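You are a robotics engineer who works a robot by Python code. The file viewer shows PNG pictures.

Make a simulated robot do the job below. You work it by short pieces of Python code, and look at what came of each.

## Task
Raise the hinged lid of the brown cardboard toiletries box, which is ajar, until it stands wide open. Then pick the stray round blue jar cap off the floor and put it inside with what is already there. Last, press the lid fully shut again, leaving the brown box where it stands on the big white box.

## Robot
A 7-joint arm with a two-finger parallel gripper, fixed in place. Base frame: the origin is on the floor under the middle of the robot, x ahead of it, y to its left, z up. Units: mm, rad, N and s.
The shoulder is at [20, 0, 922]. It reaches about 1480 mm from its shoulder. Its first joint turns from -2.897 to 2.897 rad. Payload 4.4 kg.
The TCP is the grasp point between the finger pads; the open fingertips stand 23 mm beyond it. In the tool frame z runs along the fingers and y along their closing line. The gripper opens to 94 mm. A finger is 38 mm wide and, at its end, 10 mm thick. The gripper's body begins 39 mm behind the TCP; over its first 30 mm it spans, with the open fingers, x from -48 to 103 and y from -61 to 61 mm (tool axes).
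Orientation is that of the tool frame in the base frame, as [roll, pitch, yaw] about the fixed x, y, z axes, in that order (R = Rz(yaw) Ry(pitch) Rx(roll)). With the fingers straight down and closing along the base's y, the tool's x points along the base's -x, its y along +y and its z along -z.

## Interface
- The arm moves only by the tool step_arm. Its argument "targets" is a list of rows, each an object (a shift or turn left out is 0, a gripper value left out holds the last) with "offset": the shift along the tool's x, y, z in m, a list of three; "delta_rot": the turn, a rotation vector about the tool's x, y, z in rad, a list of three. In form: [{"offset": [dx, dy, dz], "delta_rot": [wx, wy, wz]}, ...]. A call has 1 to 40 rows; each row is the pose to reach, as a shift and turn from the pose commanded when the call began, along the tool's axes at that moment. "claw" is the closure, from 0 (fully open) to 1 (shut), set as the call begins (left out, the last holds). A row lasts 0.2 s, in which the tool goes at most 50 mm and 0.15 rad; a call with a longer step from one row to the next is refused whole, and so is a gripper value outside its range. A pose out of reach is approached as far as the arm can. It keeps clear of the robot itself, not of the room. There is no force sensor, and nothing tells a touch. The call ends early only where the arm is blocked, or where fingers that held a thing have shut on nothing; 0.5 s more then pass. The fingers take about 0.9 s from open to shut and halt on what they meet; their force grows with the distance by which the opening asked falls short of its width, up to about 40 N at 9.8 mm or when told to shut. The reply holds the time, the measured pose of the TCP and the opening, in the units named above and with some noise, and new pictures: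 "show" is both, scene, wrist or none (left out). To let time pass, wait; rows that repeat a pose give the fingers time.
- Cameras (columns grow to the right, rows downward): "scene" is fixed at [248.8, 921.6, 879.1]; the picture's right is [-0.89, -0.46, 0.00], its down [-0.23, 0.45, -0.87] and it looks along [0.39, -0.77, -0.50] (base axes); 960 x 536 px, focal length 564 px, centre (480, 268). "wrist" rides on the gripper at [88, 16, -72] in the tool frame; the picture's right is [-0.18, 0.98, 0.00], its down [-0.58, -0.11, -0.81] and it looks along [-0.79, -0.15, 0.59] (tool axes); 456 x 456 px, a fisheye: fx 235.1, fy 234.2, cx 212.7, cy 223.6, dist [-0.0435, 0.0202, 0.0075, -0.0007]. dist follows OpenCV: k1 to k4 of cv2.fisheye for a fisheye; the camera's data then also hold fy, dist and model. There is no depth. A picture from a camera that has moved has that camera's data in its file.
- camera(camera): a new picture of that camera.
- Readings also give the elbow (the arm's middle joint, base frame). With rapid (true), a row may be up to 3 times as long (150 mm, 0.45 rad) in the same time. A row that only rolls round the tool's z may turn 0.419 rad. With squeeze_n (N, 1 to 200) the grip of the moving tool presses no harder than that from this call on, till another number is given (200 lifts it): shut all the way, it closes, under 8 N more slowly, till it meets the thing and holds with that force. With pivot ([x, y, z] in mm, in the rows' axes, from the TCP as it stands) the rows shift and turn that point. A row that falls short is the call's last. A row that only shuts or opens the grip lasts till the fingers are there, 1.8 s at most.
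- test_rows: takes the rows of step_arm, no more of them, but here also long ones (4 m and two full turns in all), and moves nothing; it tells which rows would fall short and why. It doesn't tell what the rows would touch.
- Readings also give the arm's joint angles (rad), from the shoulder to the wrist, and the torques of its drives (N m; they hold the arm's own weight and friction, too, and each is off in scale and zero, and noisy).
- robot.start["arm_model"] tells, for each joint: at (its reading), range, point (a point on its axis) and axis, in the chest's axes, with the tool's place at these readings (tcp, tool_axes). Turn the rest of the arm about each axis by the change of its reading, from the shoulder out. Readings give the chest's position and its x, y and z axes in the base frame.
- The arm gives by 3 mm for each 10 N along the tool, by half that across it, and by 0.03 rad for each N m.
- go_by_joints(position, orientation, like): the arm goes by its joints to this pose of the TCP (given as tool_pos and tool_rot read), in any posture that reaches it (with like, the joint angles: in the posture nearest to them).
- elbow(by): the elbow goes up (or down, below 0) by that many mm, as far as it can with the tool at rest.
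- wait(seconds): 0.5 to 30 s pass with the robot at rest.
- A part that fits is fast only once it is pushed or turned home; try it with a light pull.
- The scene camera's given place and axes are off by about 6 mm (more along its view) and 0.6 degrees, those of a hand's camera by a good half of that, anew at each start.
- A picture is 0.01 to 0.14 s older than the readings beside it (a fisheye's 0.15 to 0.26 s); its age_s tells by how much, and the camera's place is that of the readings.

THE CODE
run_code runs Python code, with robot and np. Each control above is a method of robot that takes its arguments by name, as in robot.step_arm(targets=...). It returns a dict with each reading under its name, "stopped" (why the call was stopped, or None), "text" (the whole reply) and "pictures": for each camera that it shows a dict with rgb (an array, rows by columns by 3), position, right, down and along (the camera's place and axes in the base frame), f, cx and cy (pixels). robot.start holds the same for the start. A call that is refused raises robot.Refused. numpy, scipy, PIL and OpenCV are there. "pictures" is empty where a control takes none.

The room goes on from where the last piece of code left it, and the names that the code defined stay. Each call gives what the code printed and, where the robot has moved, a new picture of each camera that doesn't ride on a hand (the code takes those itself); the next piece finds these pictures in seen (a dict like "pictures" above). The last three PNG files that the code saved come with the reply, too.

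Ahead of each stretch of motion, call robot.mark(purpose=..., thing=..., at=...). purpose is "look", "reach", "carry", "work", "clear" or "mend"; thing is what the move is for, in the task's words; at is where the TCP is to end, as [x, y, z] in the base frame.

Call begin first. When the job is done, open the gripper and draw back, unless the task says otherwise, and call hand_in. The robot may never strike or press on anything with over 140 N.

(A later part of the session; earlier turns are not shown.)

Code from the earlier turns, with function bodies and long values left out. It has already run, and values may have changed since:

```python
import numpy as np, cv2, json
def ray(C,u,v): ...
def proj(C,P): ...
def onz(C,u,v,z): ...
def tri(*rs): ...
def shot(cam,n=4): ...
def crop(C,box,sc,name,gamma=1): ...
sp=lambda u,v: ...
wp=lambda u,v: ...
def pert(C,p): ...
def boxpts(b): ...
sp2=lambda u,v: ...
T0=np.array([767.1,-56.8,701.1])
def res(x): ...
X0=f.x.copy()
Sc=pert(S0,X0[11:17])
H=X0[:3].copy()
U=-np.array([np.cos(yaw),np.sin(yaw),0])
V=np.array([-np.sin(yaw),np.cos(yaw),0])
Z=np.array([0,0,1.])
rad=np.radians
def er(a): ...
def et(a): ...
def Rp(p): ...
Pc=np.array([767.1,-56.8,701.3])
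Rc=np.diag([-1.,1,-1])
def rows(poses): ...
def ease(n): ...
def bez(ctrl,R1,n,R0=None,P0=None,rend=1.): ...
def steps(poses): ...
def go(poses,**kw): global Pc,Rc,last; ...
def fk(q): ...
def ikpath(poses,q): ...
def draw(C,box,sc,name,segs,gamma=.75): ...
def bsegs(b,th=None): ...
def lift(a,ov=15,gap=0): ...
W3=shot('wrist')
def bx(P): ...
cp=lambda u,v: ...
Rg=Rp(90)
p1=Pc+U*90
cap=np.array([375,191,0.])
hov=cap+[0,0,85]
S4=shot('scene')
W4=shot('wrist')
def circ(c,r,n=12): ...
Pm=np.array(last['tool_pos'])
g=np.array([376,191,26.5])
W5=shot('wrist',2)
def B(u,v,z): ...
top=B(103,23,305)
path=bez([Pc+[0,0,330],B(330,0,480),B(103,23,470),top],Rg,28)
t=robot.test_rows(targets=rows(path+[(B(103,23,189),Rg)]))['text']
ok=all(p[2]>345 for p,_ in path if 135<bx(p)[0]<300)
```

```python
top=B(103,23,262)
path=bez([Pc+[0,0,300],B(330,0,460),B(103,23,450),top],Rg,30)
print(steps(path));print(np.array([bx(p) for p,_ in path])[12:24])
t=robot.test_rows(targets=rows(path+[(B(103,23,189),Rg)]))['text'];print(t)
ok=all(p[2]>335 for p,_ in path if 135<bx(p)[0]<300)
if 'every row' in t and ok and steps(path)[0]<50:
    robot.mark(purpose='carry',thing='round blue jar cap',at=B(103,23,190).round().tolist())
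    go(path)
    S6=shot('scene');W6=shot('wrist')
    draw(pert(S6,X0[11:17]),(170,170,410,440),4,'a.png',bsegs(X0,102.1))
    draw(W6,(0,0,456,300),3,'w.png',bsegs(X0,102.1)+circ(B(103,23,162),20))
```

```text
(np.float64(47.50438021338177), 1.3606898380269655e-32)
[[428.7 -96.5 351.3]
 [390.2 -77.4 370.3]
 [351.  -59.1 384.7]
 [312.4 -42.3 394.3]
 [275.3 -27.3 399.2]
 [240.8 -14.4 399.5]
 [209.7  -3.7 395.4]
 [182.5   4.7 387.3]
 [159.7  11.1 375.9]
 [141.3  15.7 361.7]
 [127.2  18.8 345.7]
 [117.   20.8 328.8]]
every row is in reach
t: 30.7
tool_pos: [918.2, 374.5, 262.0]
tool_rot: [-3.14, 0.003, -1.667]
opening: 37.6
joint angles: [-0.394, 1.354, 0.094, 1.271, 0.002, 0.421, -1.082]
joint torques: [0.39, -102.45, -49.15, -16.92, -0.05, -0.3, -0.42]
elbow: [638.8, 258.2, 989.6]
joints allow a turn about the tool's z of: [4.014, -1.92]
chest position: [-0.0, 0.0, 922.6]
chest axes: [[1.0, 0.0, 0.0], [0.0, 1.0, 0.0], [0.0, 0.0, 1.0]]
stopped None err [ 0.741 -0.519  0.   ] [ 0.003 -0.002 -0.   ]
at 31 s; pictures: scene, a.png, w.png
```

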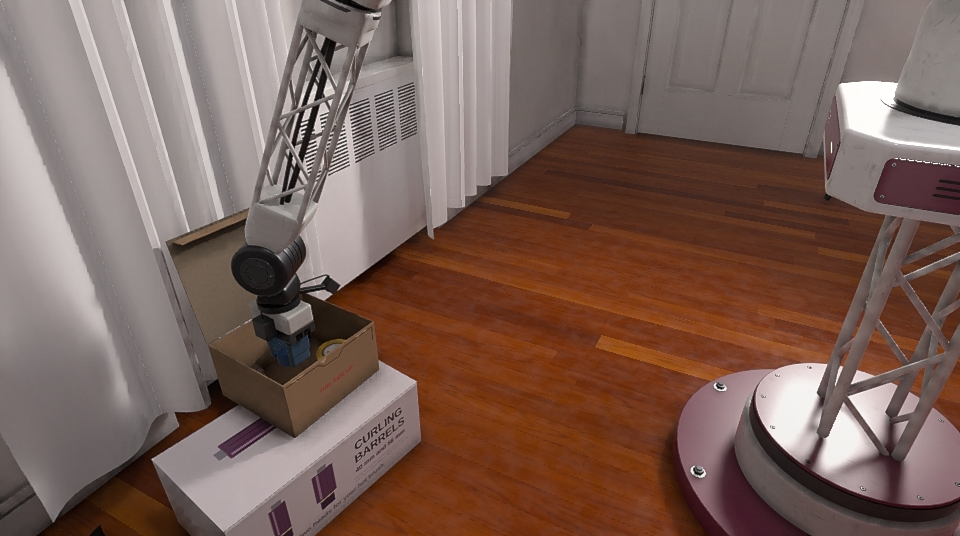

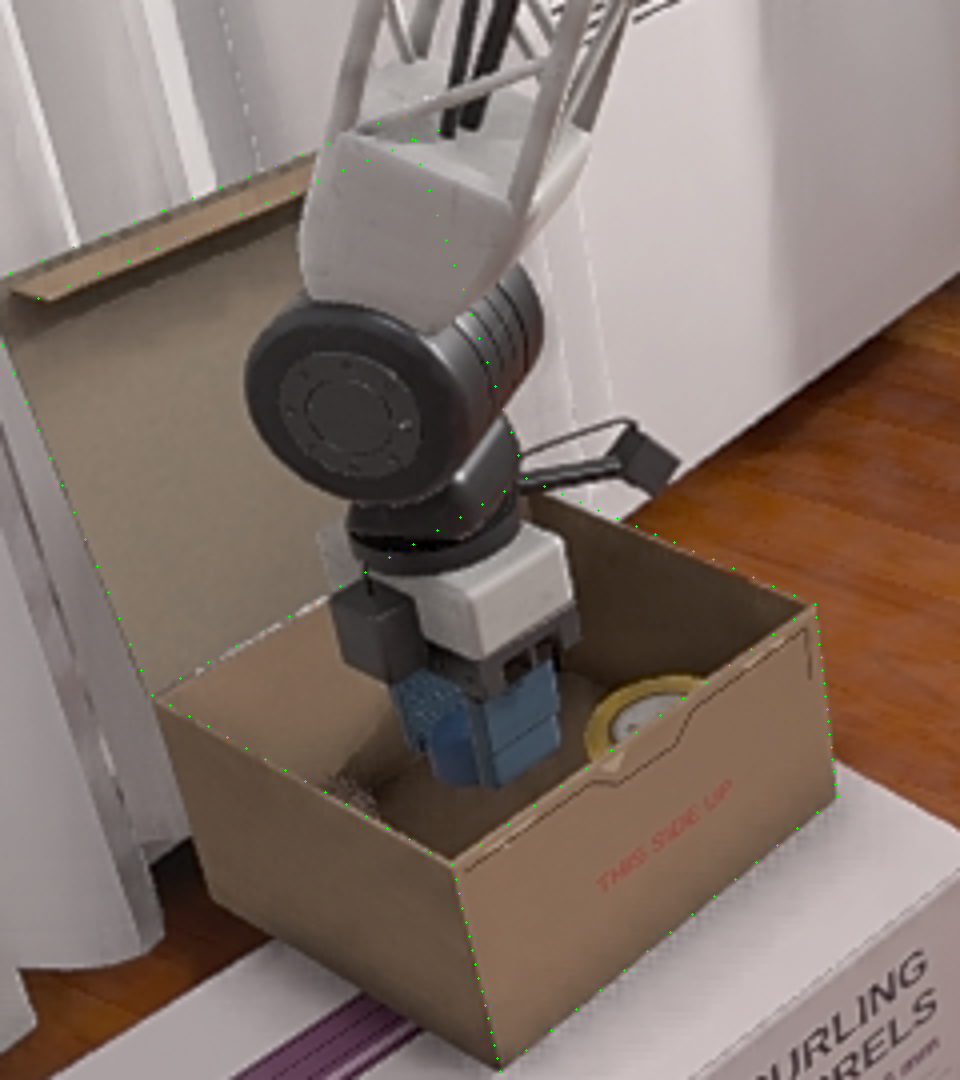

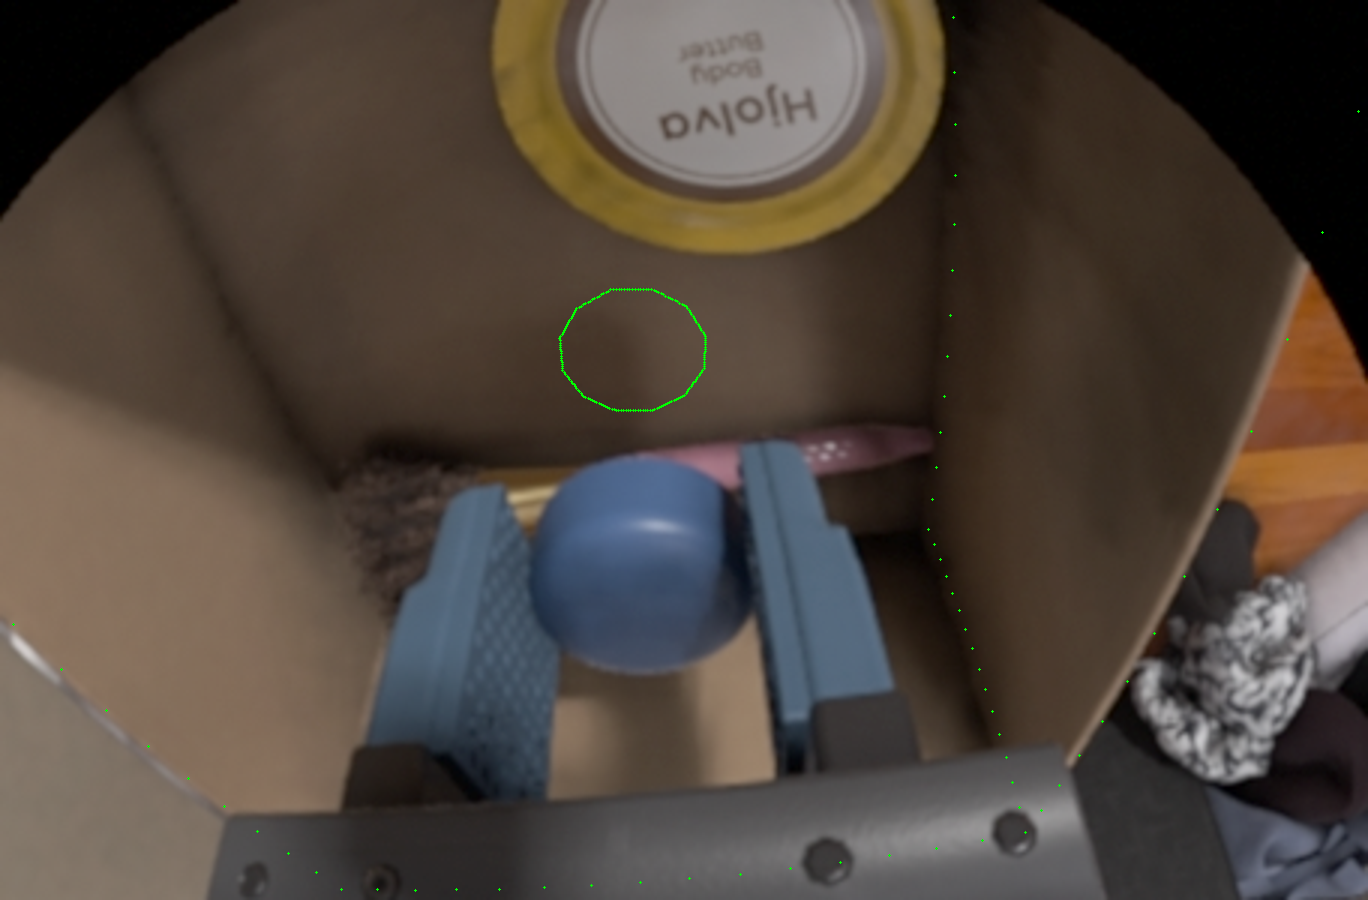

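```python
j=tri(ray(W6,722/3-.5,57/3-.5),ray(Sc,130+607/3,130+663/3),ray(W3,746/2,66/2));print('jar',j,bx(j[0]))
for uv in [(640,455),(740,443),(520,490)]:print('brush edge',bx(onz(W6,uv[0]/3-.5,uv[1]/3-.5,172)))
Pm=np.array(last['tool_pos'])
for uv in [(682,463),(655,499),(635,425)]:
    o_,d=ray(Sc,170+uv[0]/4,170+uv[1]/4);o_=Rc.T@(o_-Pm);d=Rc.T@d
    print([ (o_+d*(y-o_[1])/d[1]).round() for y in (16,25,32)])
R0=np.diag([-1.,1,-1])
for uv in [(783,68),(722,123),(745,65),(680,118)]:
    o_,d=ray(Sc,420+uv[0]/7,uv[1]/7);o_=R0.T@(o_-T0);d=R0.T@d
    print([ (o_+d*(y-o_[1])/d[1]).round() for y in (4,16,30)])
print('rim',[bx(onz(Sc,170+u/4,170+v/4,274)) for u,v in [(650,537),(750,582)]])
o_,d=ray(Sc,130+540/3,130+619/3);print('inner floor corner',[bx(onz(Sc,130+540/3,130+619/3,z)) for z in (159,162,165)])
```

```text
jar (array([881.6, 298.7, 211.4]), [1.6, 5.4, 3.9]) [131.4 -56.4 211.4]
brush edge [ 99.7  51.1 172. ]
brush edge [128.   51.4 172. ]
brush edge [ 62.6  56.6 172. ]
[array([125.,  16., -64.]), array([118.,  25., -71.]), array([112.,  32., -77.])]
[array([107.,  16., -54.]), array([ 99.,  25., -62.]), array([ 93.,  32., -67.])]
[array([102.,  16., -97.]), array([  94.,   25., -103.]), array([  89.,   32., -109.])]
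[array([110.,   4., -78.]), array([115.,  16., -79.]), array([121.,  30., -81.])]
[array([ 94.,   4., -65.]), array([100.,  16., -66.]), array([106.,  30., -68.])]
[array([100.,   4., -78.]), array([105.,  16., -80.]), array([111.,  30., -81.])]
[array([ 83.,   4., -66.]), array([ 88.,  16., -67.]), array([ 95.,  30., -69.])]
rim [array([  88.2, -102.7,  274. ]), array([ 155.1, -101.2,  274. ])]
inner floor corner [array([  -1. , -104.6,  159. ]), array([   2.4, -102.1,  162. ]), array([  5.8, -99.5, 165. ])]
at 31 s; pictures: none, as the robot has not moved
```

```python
zt=-(Z*np.cos(rad(5))+V*np.sin(rad(5)));Rl=np.column_stack([np.cross(U,zt),U,zt])
pl=B(101,25.5,164)-zt*26.5
print(bx(pl),bx(pl+Rl@[121,30,-81]),bx(pl+Rl@[-48,0,-75]))
path=bez([pl+Z*35,pl],Rl,9,rend=.55);print(steps(path))
go(path)
S7=shot('scene');W7=shot('wrist')
draw(pert(S7,X0[11:17]),(170,170,410,440),4,'a.png',bsegs(X0,102.1))
draw(W7,(0,0,456,300),3,'w.png',bsegs(X0,102.1),.6)
```

```text
[101.   27.8 190.4] [131.  -85.7 281.6] [101.   82.2 260.9]
(np.float64(11.915771459783143), 0.025029662548864944)
t: 33.0
tool_pos: [920.0, 378.4, 191.4]
tool_rot: [-3.142, -0.082, -1.668]
opening: 37.6
joint angles: [-0.412, 1.468, 0.091, 1.148, -0.157, 0.48, -0.922]
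joint torques: [0.09, -100.4, -49.36, -18.56, -0.25, -0.21, -0.38]
elbow: [637.6, 270.4, 916.0]
joints allow a turn about the tool's z of: [3.84, -2.094]
chest position: [-0.0, 0.0, 922.6]
chest axes: [[1.0, 0.0, 0.0], [0.0, 1.0, 0.0], [0.0, 0.0, 1.0]]
stopped None err [ 0.089 -1.214  1.001] [ 0.005 -0.    -0.001]
at 33 s; pictures: scene, a.png, w.png
```

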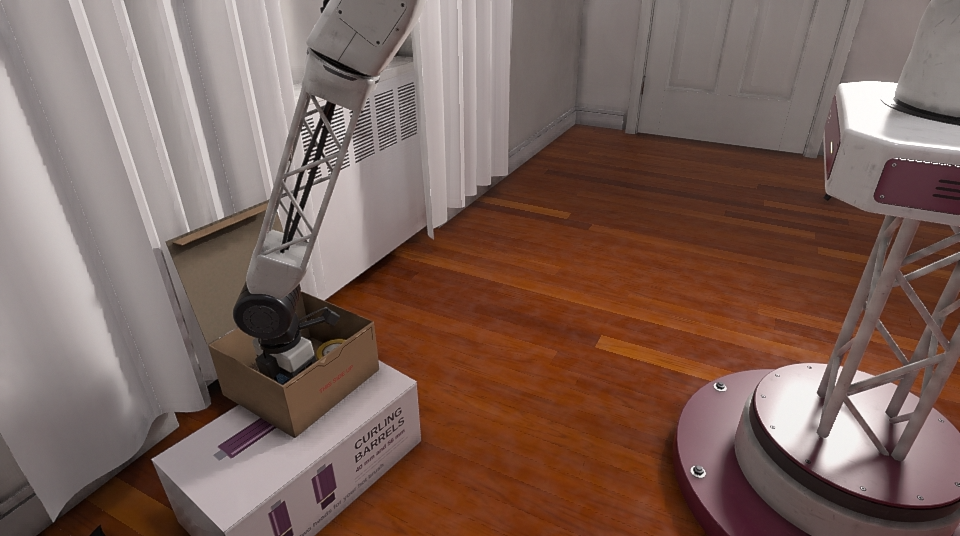

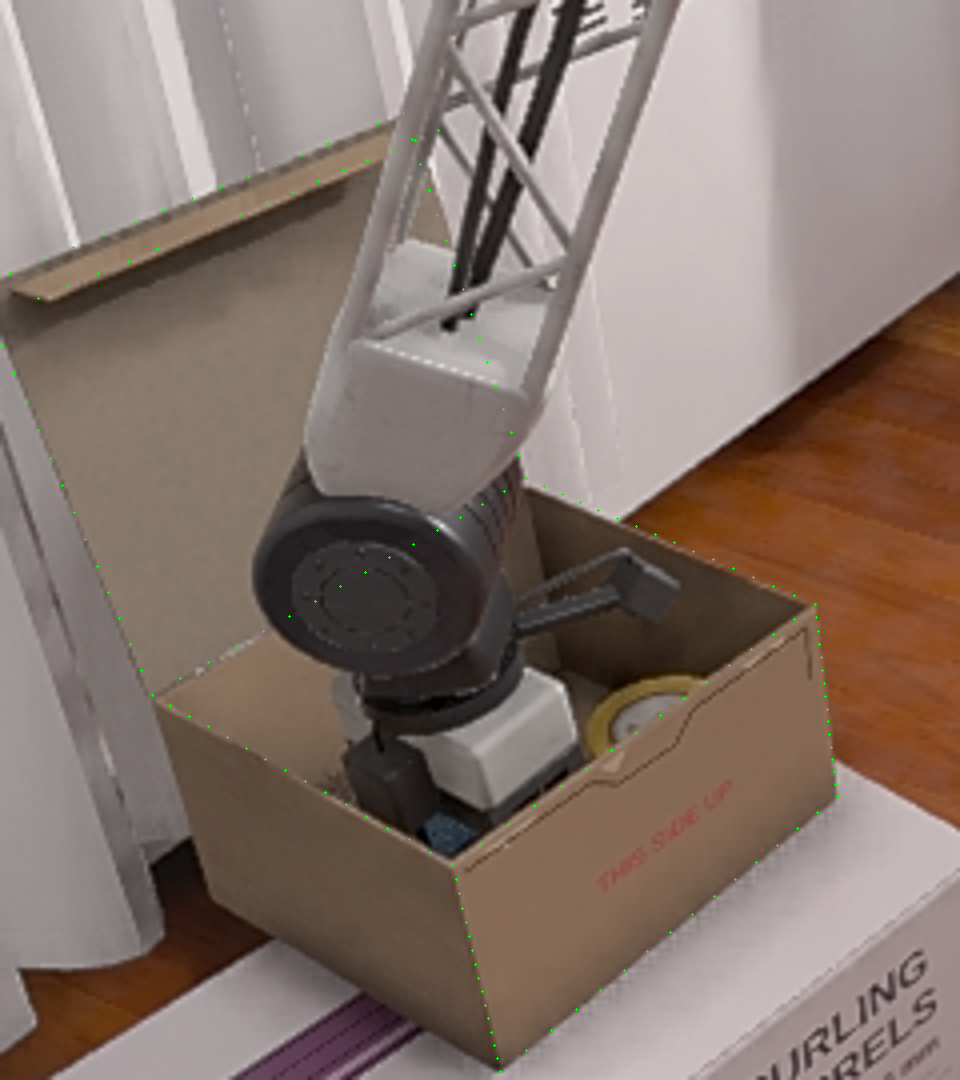

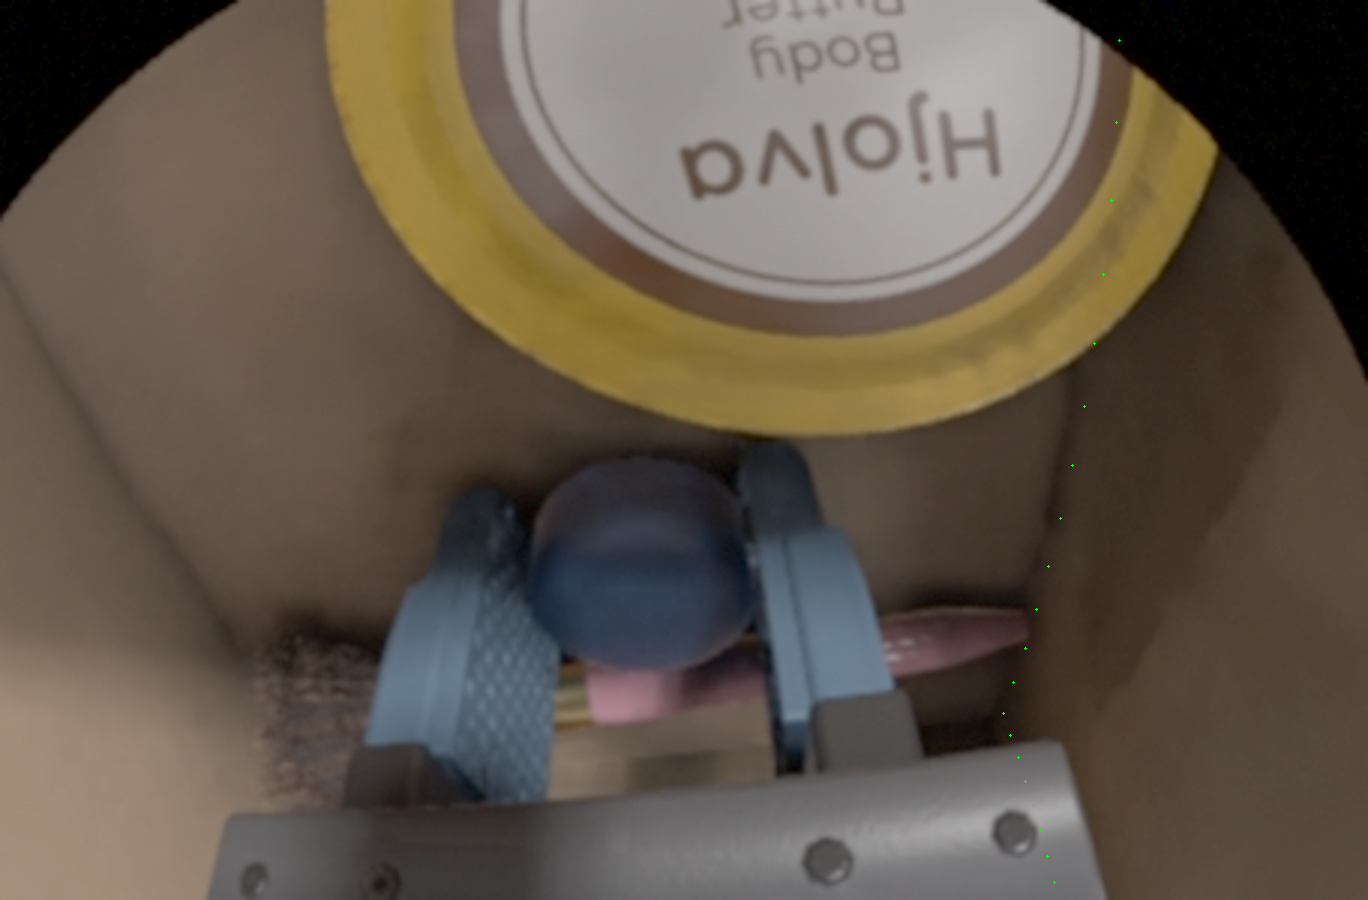

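```python
up=B(101,23,310)
robot.mark(purpose='clear',thing='round blue jar cap',at=up.round().tolist())
go([(Pc,Rc)],claw=.44)
path=bez([up],Rl,7);print(steps(path));go(path)
S8=shot('scene');W8=shot('wrist')
draw(pert(S8,X0[11:17]),(150,150,410,440),4,'a.png',bsegs(X0,102.1))
draw(W8,(0,0,456,300),3,'w.png',bsegs(X0,102.1),.6)
```

```text
t: 33.8
tool_pos: [919.9, 378.4, 191.1]
tool_rot: [-3.142, -0.082, -1.668]
opening: 52.4
joint angles: [-0.412, 1.468, 0.091, 1.147, -0.157, 0.48, -0.922]
joint torques: [0.09, -102.12, -50.7, -17.46, -0.19, -0.34, -0.36]
elbow: [637.6, 267.9, 912.1]
joints allow a turn about the tool's z of: [3.84, -2.094]
chest position: [-0.0, 0.0, 922.6]
chest axes: [[1.0, 0.0, 0.0], [0.0, 1.0, 0.0], [0.0, 0.0, 1.0]]
stopped None err [-0.011 -1.214  0.701] [ 0.005 -0.    -0.001]
(np.float64(25.474979961793817), 2.8358616442767835e-16)
t: 35.6
tool_pos: [921.0, 375.3, 311.1]
tool_rot: [-3.142, -0.082, -1.668]
opening: 52.4
joint angles: [-0.407, 1.335, 0.009, 1.351, -0.155, 0.487, -0.929]
joint torques: [0.86, -100.01, -49.01, -17.34, -0.2, -0.04, -0.49]
elbow: [632.2, 263.8, 1031.1]
joints allow a turn about the tool's z of: [3.84, -2.094]
chest position: [-0.0, 0.0, 922.6]
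chest axes: [[1.0, 0.0, 0.0], [0.0, 1.0, 0.0], [0.0, 0.0, 1.0]]
stopped None err [1.55  0.473 1.1  ] [ 0.005 -0.    -0.001]
at 36 s; pictures: scene, a.png, w.png
```

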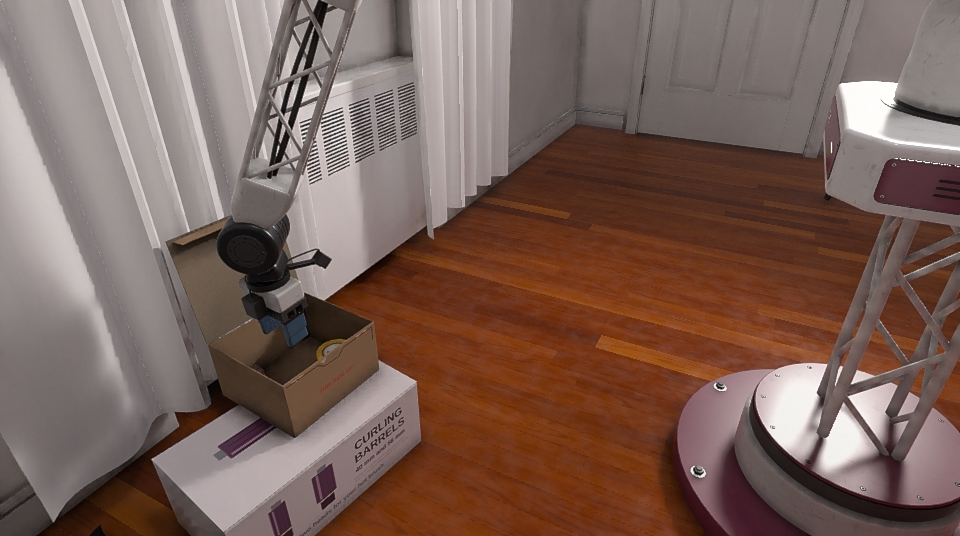

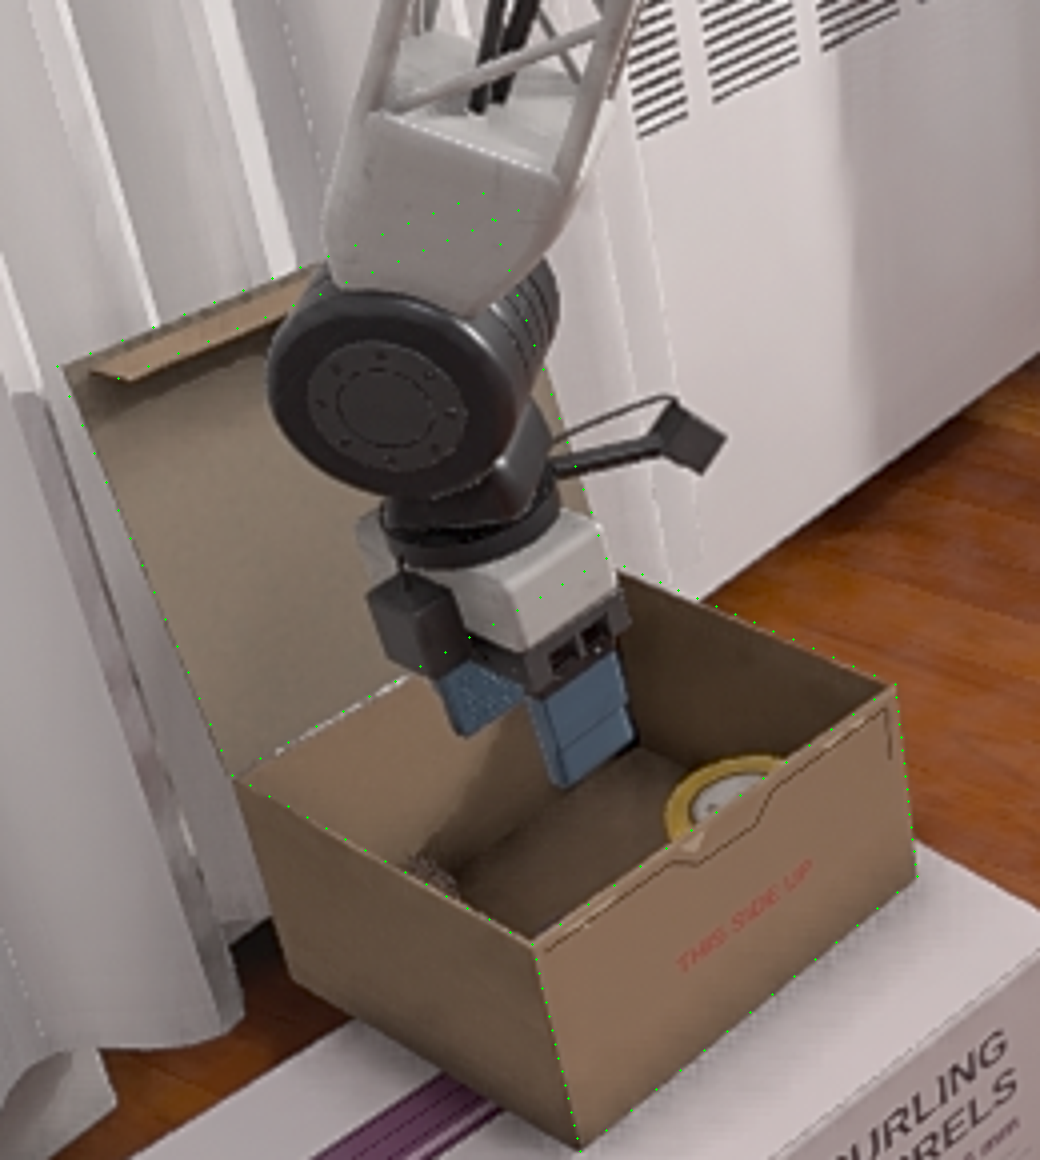

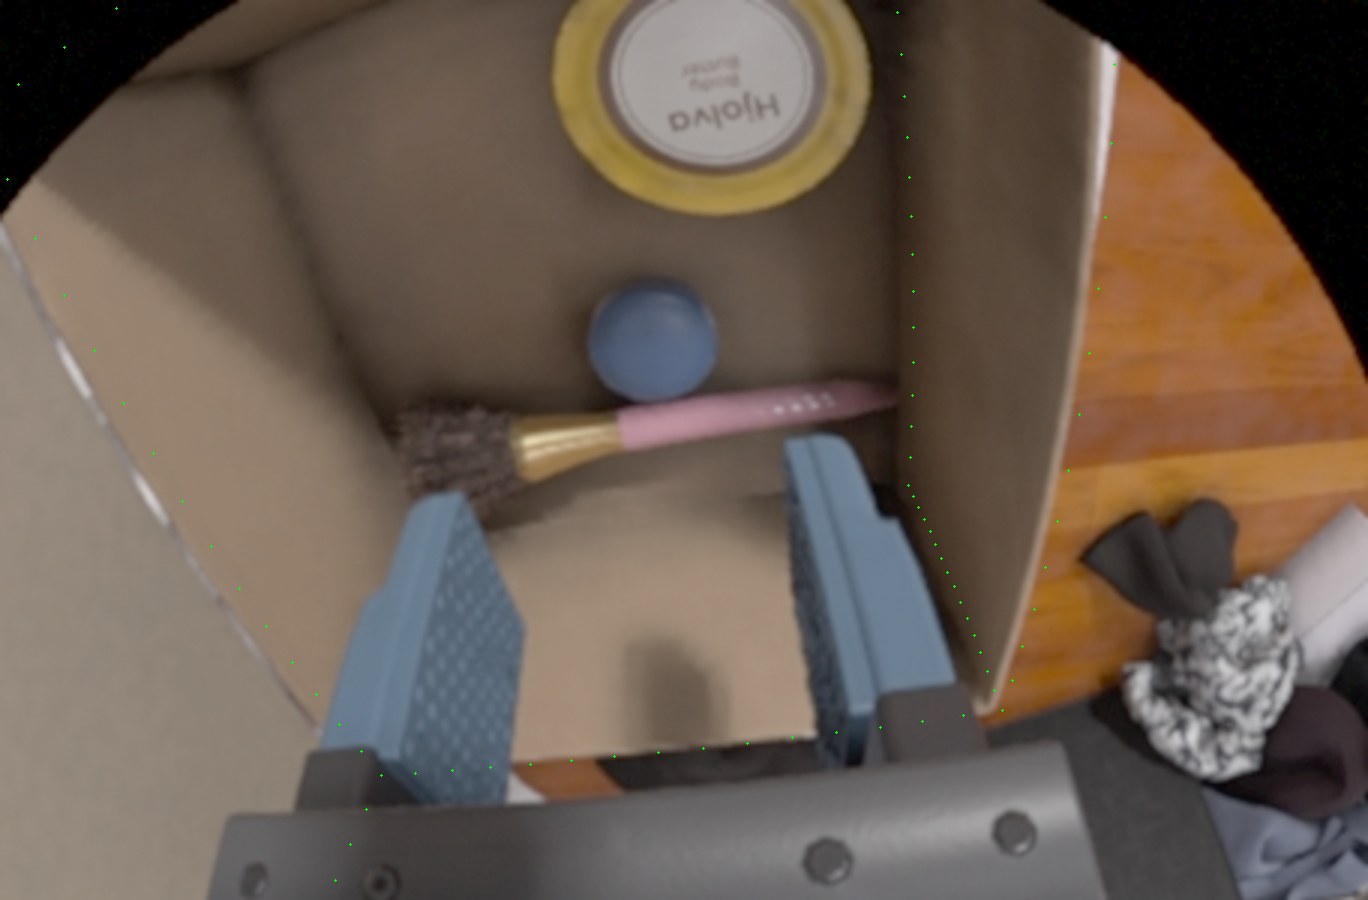

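```python
H2=H-2.5*U;PP=81;Rk=Rp(PP)
def close(th,r=174,gap=0):
    tip=H2+er(th)*r+et(th)*(1+gap)      # inner tip edge of the far finger
    return (tip-47*et(PP)+23*er(PP),Rk)
pk=close(102,gap=15)[0];print(bx(pk),pk)
path=bez([B(108,15,500),B(100,5,545),pk+er(100)*70,pk],Rk,18,rend=.6);print(steps(path))
lidp=[H2+er(102)*r for r in np.linspace(0,194,60)]+[H2+er(102)*190-et(102)*s for s in np.linspace(0,34,12)]
def clear(p,R):
    q=(np.array(lidp)-p)@R;d=[]
    for y0,y1,z0,z1 in [(-60,-47,-39,23),(47,60,-39,23),(-61,61,-120,-39),(-80,80,-240,-120)]:
        d.append(np.hypot(np.maximum(0,np.maximum(y0-q[:,1],q[:,1]-y1)),np.maximum(0,np.maximum(z0-q[:,2],q[:,2]-z1))).min())
    return min(d)
cl=[round(clear(*p)) for p in path];print(cl)
print('max x',max((p+R@[-20,-61,z])[0] for p,R in path for z in (23,-70)))
full=path+[close(t) for t in np.linspace(100,0,11)]
t=robot.test_rows(targets=rows(full))['text'];print(t)
if 'every row' in t and min(cl)>=7 and steps(path)[0]<50:
    robot.mark(purpose='reach',thing='hinged lid of the brown cardboard box',at=pk.round().tolist())
    go(path,claw=0)
    S9=shot('scene');W9=shot('wrist')
    draw(pert(S9,X0[11:17]),(130,110,410,440),3,'a.png',bsegs(X0,102.1))
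    draw(W9,(0,0,456,300),3,'w.png',bsegs(X0,102.1),.7)
```

```text
[ -4.3  -0.  458.1] [1022.063  341.824  458.075]
(np.float64(31.913784324726137), 0.02484857621691848)
[30, 32, 37, 53, 51, 47, 38, 29, 28, 31, 30, 28, 18, 10, 10, 10, 9, 8]
max x 1088.3323845865593
every row is in reach
t: 39.7
tool_pos: [1021.4, 342.3, 458.2]
tool_rot: [-2.985, 0.002, -1.667]
opening: 93.4
joint angles: [-0.34, 1.187, 0.017, 1.349, -0.15, 0.449, -1.004]
joint torques: [0.03, -101.97, -53.61, -21.47, -0.13, -0.15, -0.4]
elbow: [628.6, 215.8, 1123.4]
joints allow a turn about the tool's z of: [4.014, -1.92]
chest position: [-0.0, 0.0, 922.6]
chest axes: [[1.0, 0.0, 0.0], [0.0, 1.0, 0.0], [0.0, 0.0, 1.0]]
stopped None err [-0.663  0.476  0.125] [ 0.002  0.    -0.   ]
at 40 s; pictures: scene, a.png, w.png
```

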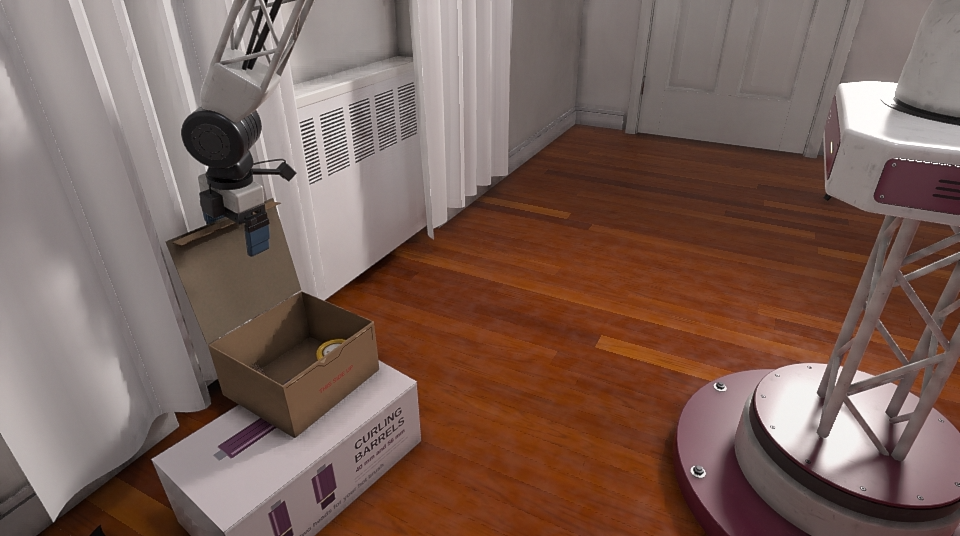

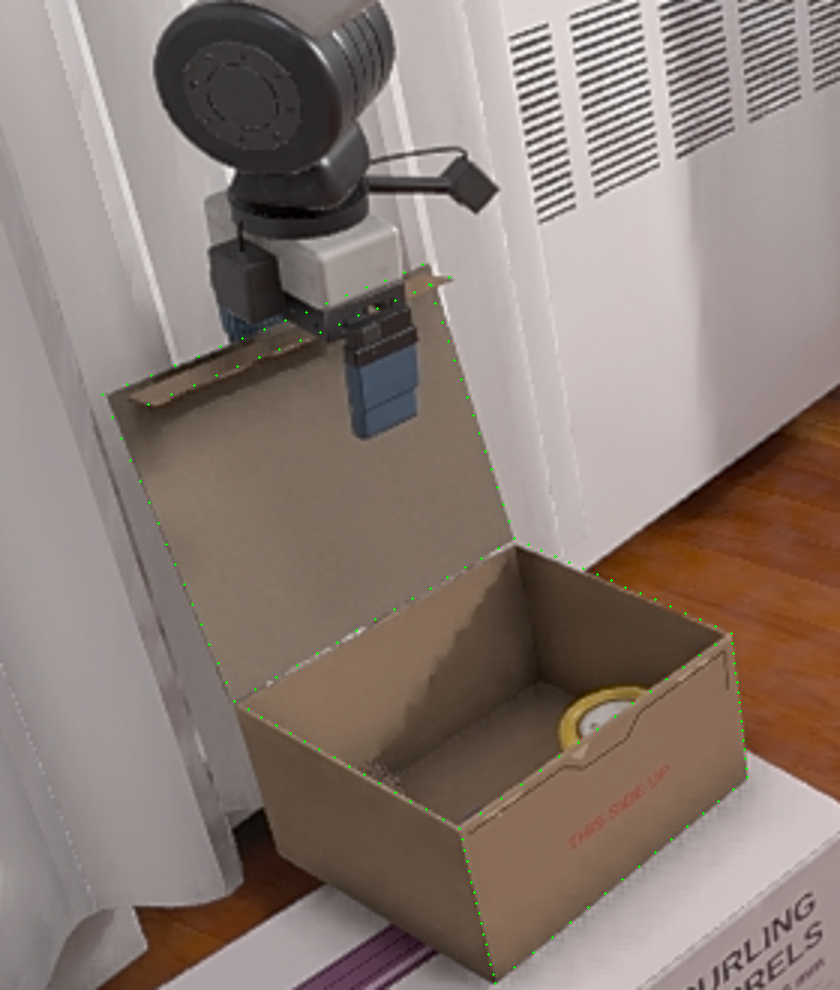

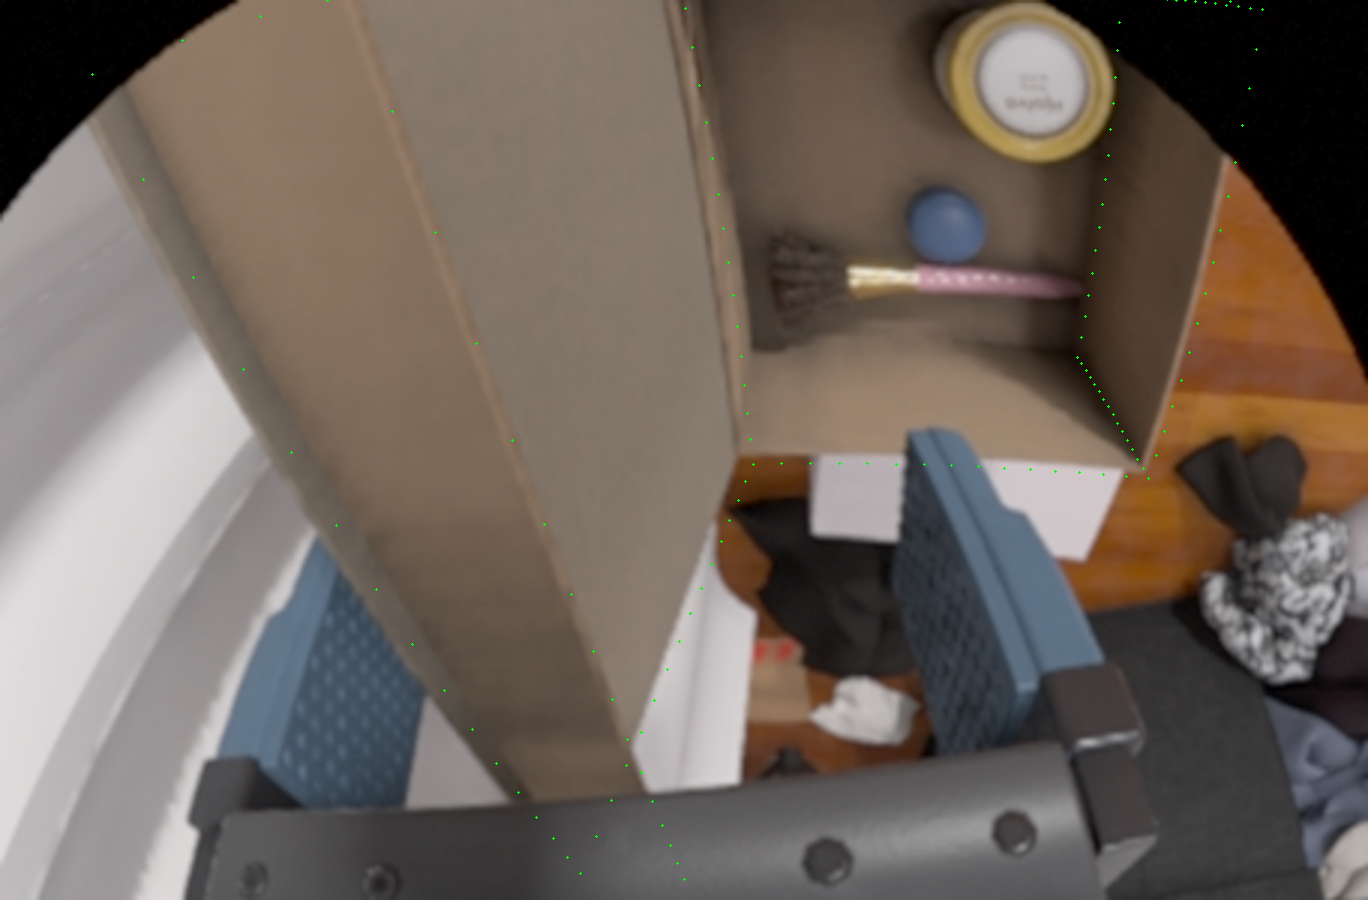

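```python
arc=[close(106.9+(7.5-106.9)*s) for s in ease(26)];print(steps(arc))
robot.mark(purpose='work',thing='hinged lid of the brown cardboard box',at=close(0)[0].round().tolist())
go(arc)
S10=shot('scene');W10=shot('wrist')
draw(pert(S10,X0[11:17]),(190,260,410,440),5,'a.png',bsegs(X0,7.5))
draw(W10,(0,0,456,300),3,'w.png',bsegs(X0,7.5),.7)
```

```text
(np.float64(17.374009954148516), 5.547386573148819e-17)
t: 45.4
tool_pos: [798.0, 363.5, 313.4]
tool_rot: [-2.985, 0.002, -1.667]
opening: 93.4
joint angles: [-0.452, 1.127, 0.244, 1.543, -0.719, 0.122, -0.312]
joint torques: [0.86, -90.95, -45.17, -13.32, -0.24, -0.44, -0.48]
elbow: [603.4, 284.2, 1085.4]
joints allow a turn about the tool's z of: [3.84, -2.793]
chest position: [-0.0, 0.0, 922.6]
chest axes: [[1.0, 0.0, 0.0], [0.0, 1.0, 0.0], [0.0, 0.0, 1.0]]
stopped None err [-0.891  0.153 -1.507] [ 0.002  0.    -0.   ]
at 45 s; pictures: scene, a.png, w.png
```

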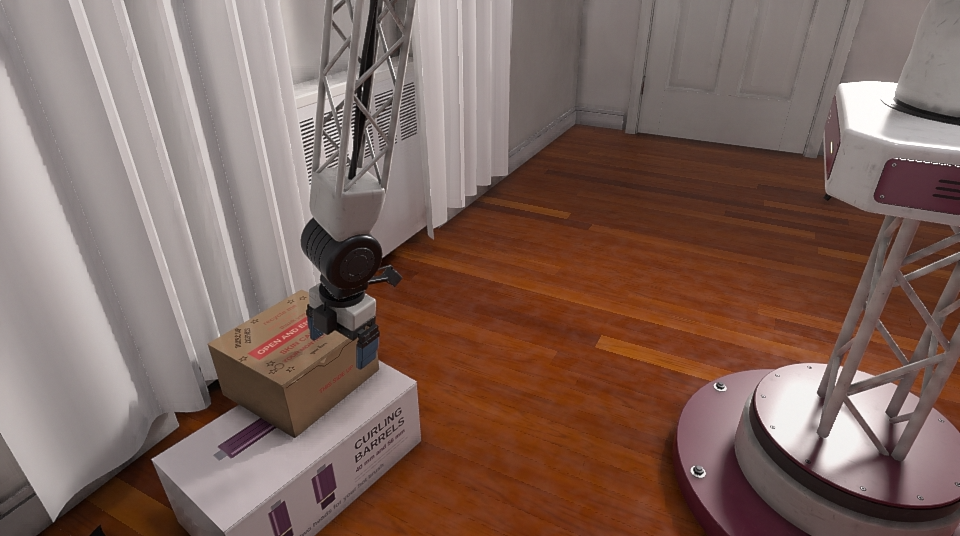

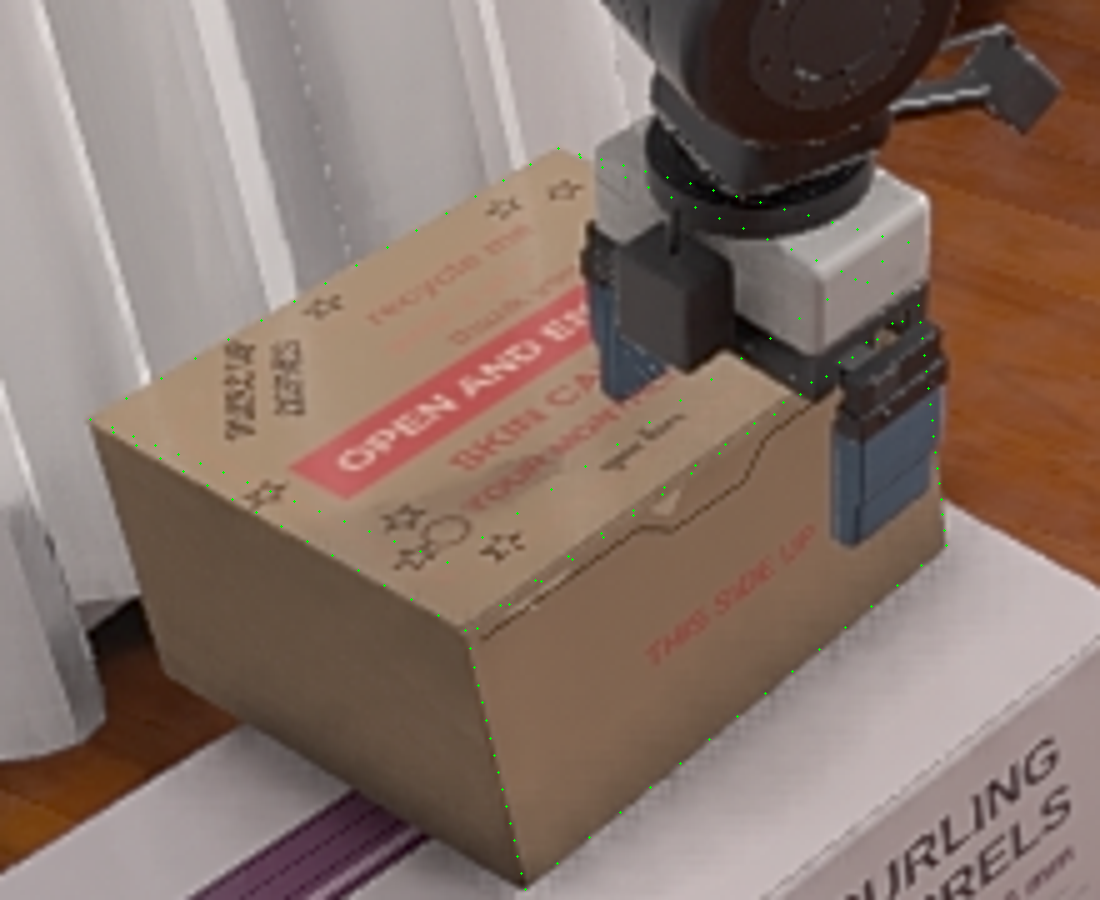

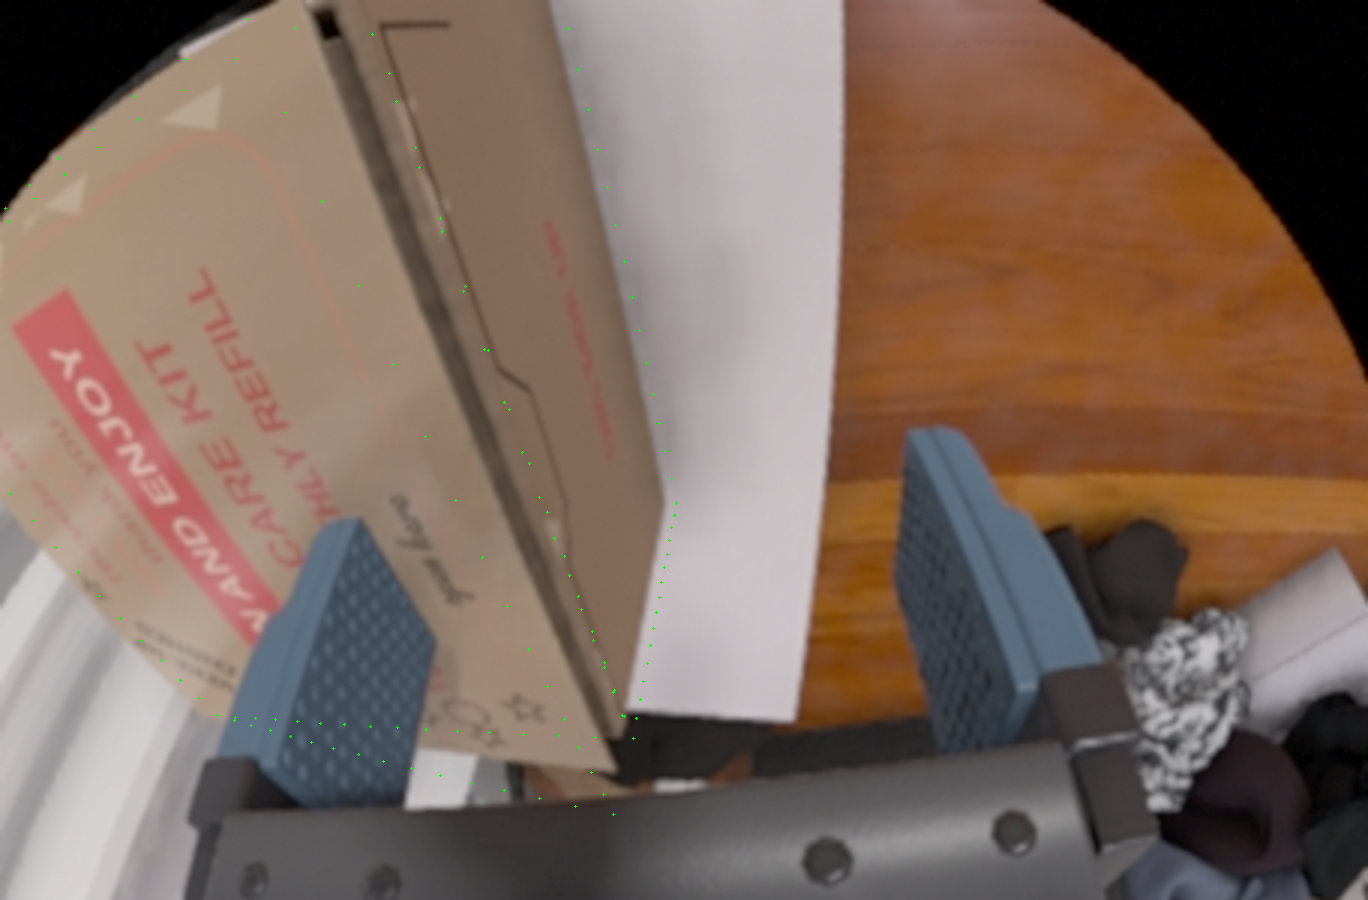

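```python
pe=close(-0.8)[0];print(pe)
robot.mark(purpose='work',thing='hinged lid of the brown cardboard box',at=pe.round().tolist())
go(bez([pe],Rk,7))
S11=shot('scene');W11=shot('wrist')
draw(pert(S11,X0[11:17]),(190,260,410,440),5,'a.png',bsegs(X0,0))
draw(W11,(0,0,456,300),3,'w.png',[],.7)
```

```text
[797.282 363.503 289.775]
t: 47.0
tool_pos: [797.7, 363.5, 291.5]
tool_rot: [-2.983, 0.002, -1.667]
opening: 93.3
joint angles: [-0.454, 1.141, 0.283, 1.494, -0.763, 0.119, -0.267]
joint torques: [-0.08, -88.06, -44.9, -12.38, 0.63, -0.23, -1.16]
elbow: [602.9, 284.5, 1064.9]
joints allow a turn about the tool's z of: [3.84, -2.793]
chest position: [-0.0, 0.0, 922.6]
chest axes: [[1.0, 0.0, 0.0], [0.0, 1.0, 0.0], [0.0, 0.0, 1.0]]
stopped None err [ 0.418 -0.003  1.725] [ 0.002 -0.002 -0.   ]
at 47 s; pictures: scene, a.png, w.png
```

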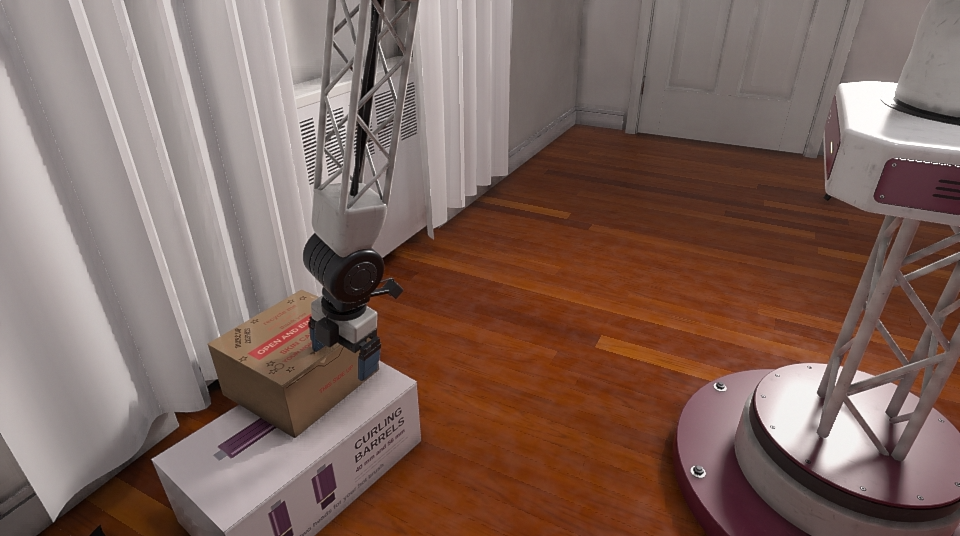

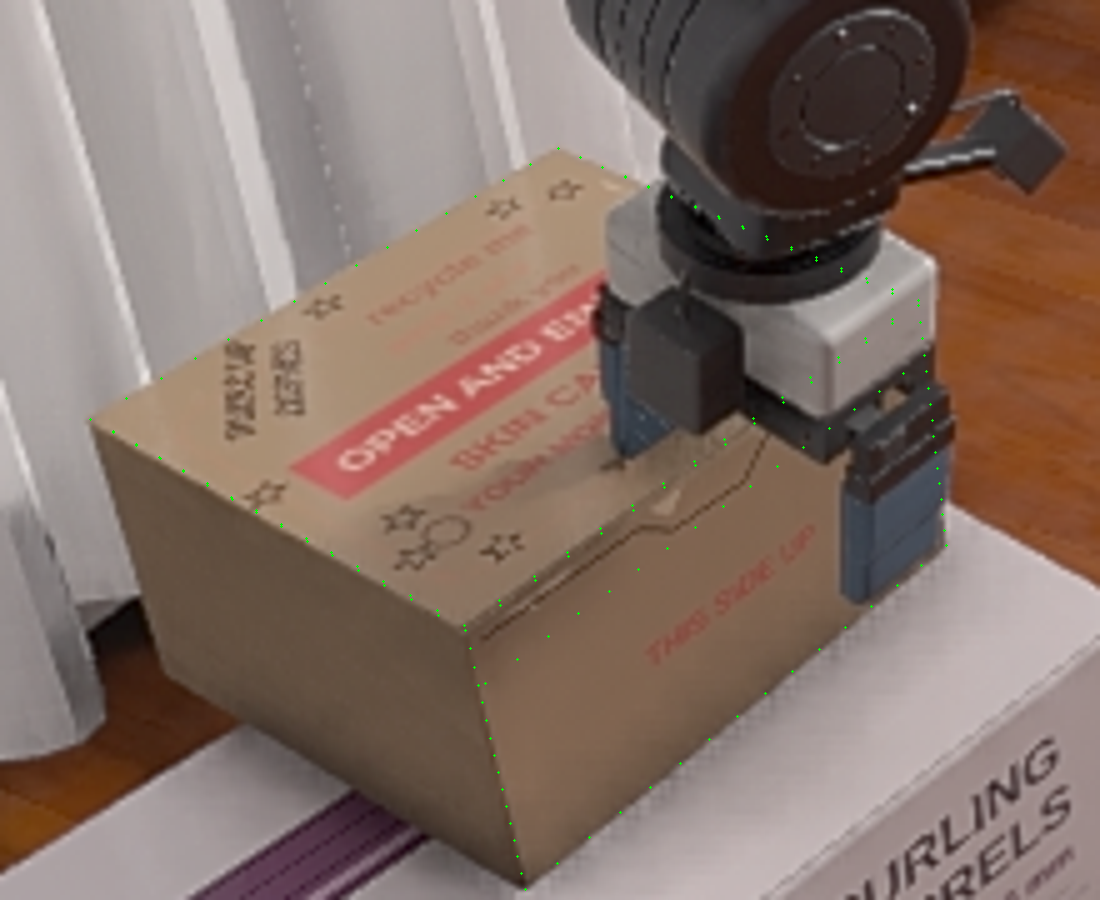

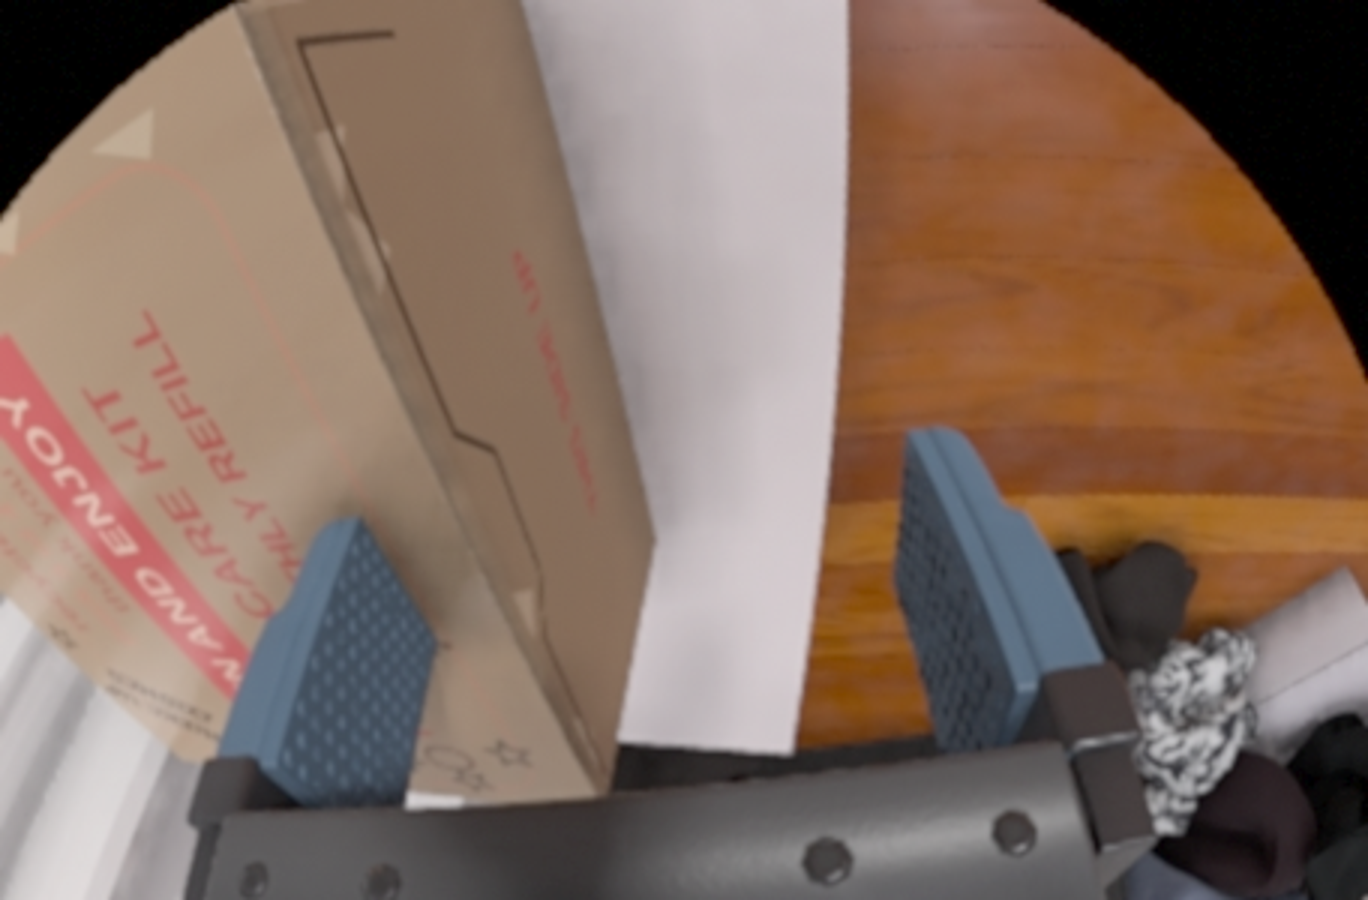

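```python
crop(S11,(200,325,340,440),8,'a.png',.7)
crop(W11,(50,0,230,280),4,'w.png',.8)
print(np.abs(S10['rgb'][335:395,215:290].astype(float)-S11['rgb'][335:395,215:290]).mean())
print(cv2.phaseCorrelate(S10['rgb'][355:380,260:300].mean(2),S11['rgb'][355:380,260:300].mean(2)))
print(robot.camera(camera='wrist')['text'])
```

```text
2.2602962962962962
((-0.055484153563419625, 0.44388033756833245), 0.7458448270505615)
taken
at 47 s; pictures: a.png, w.png
```

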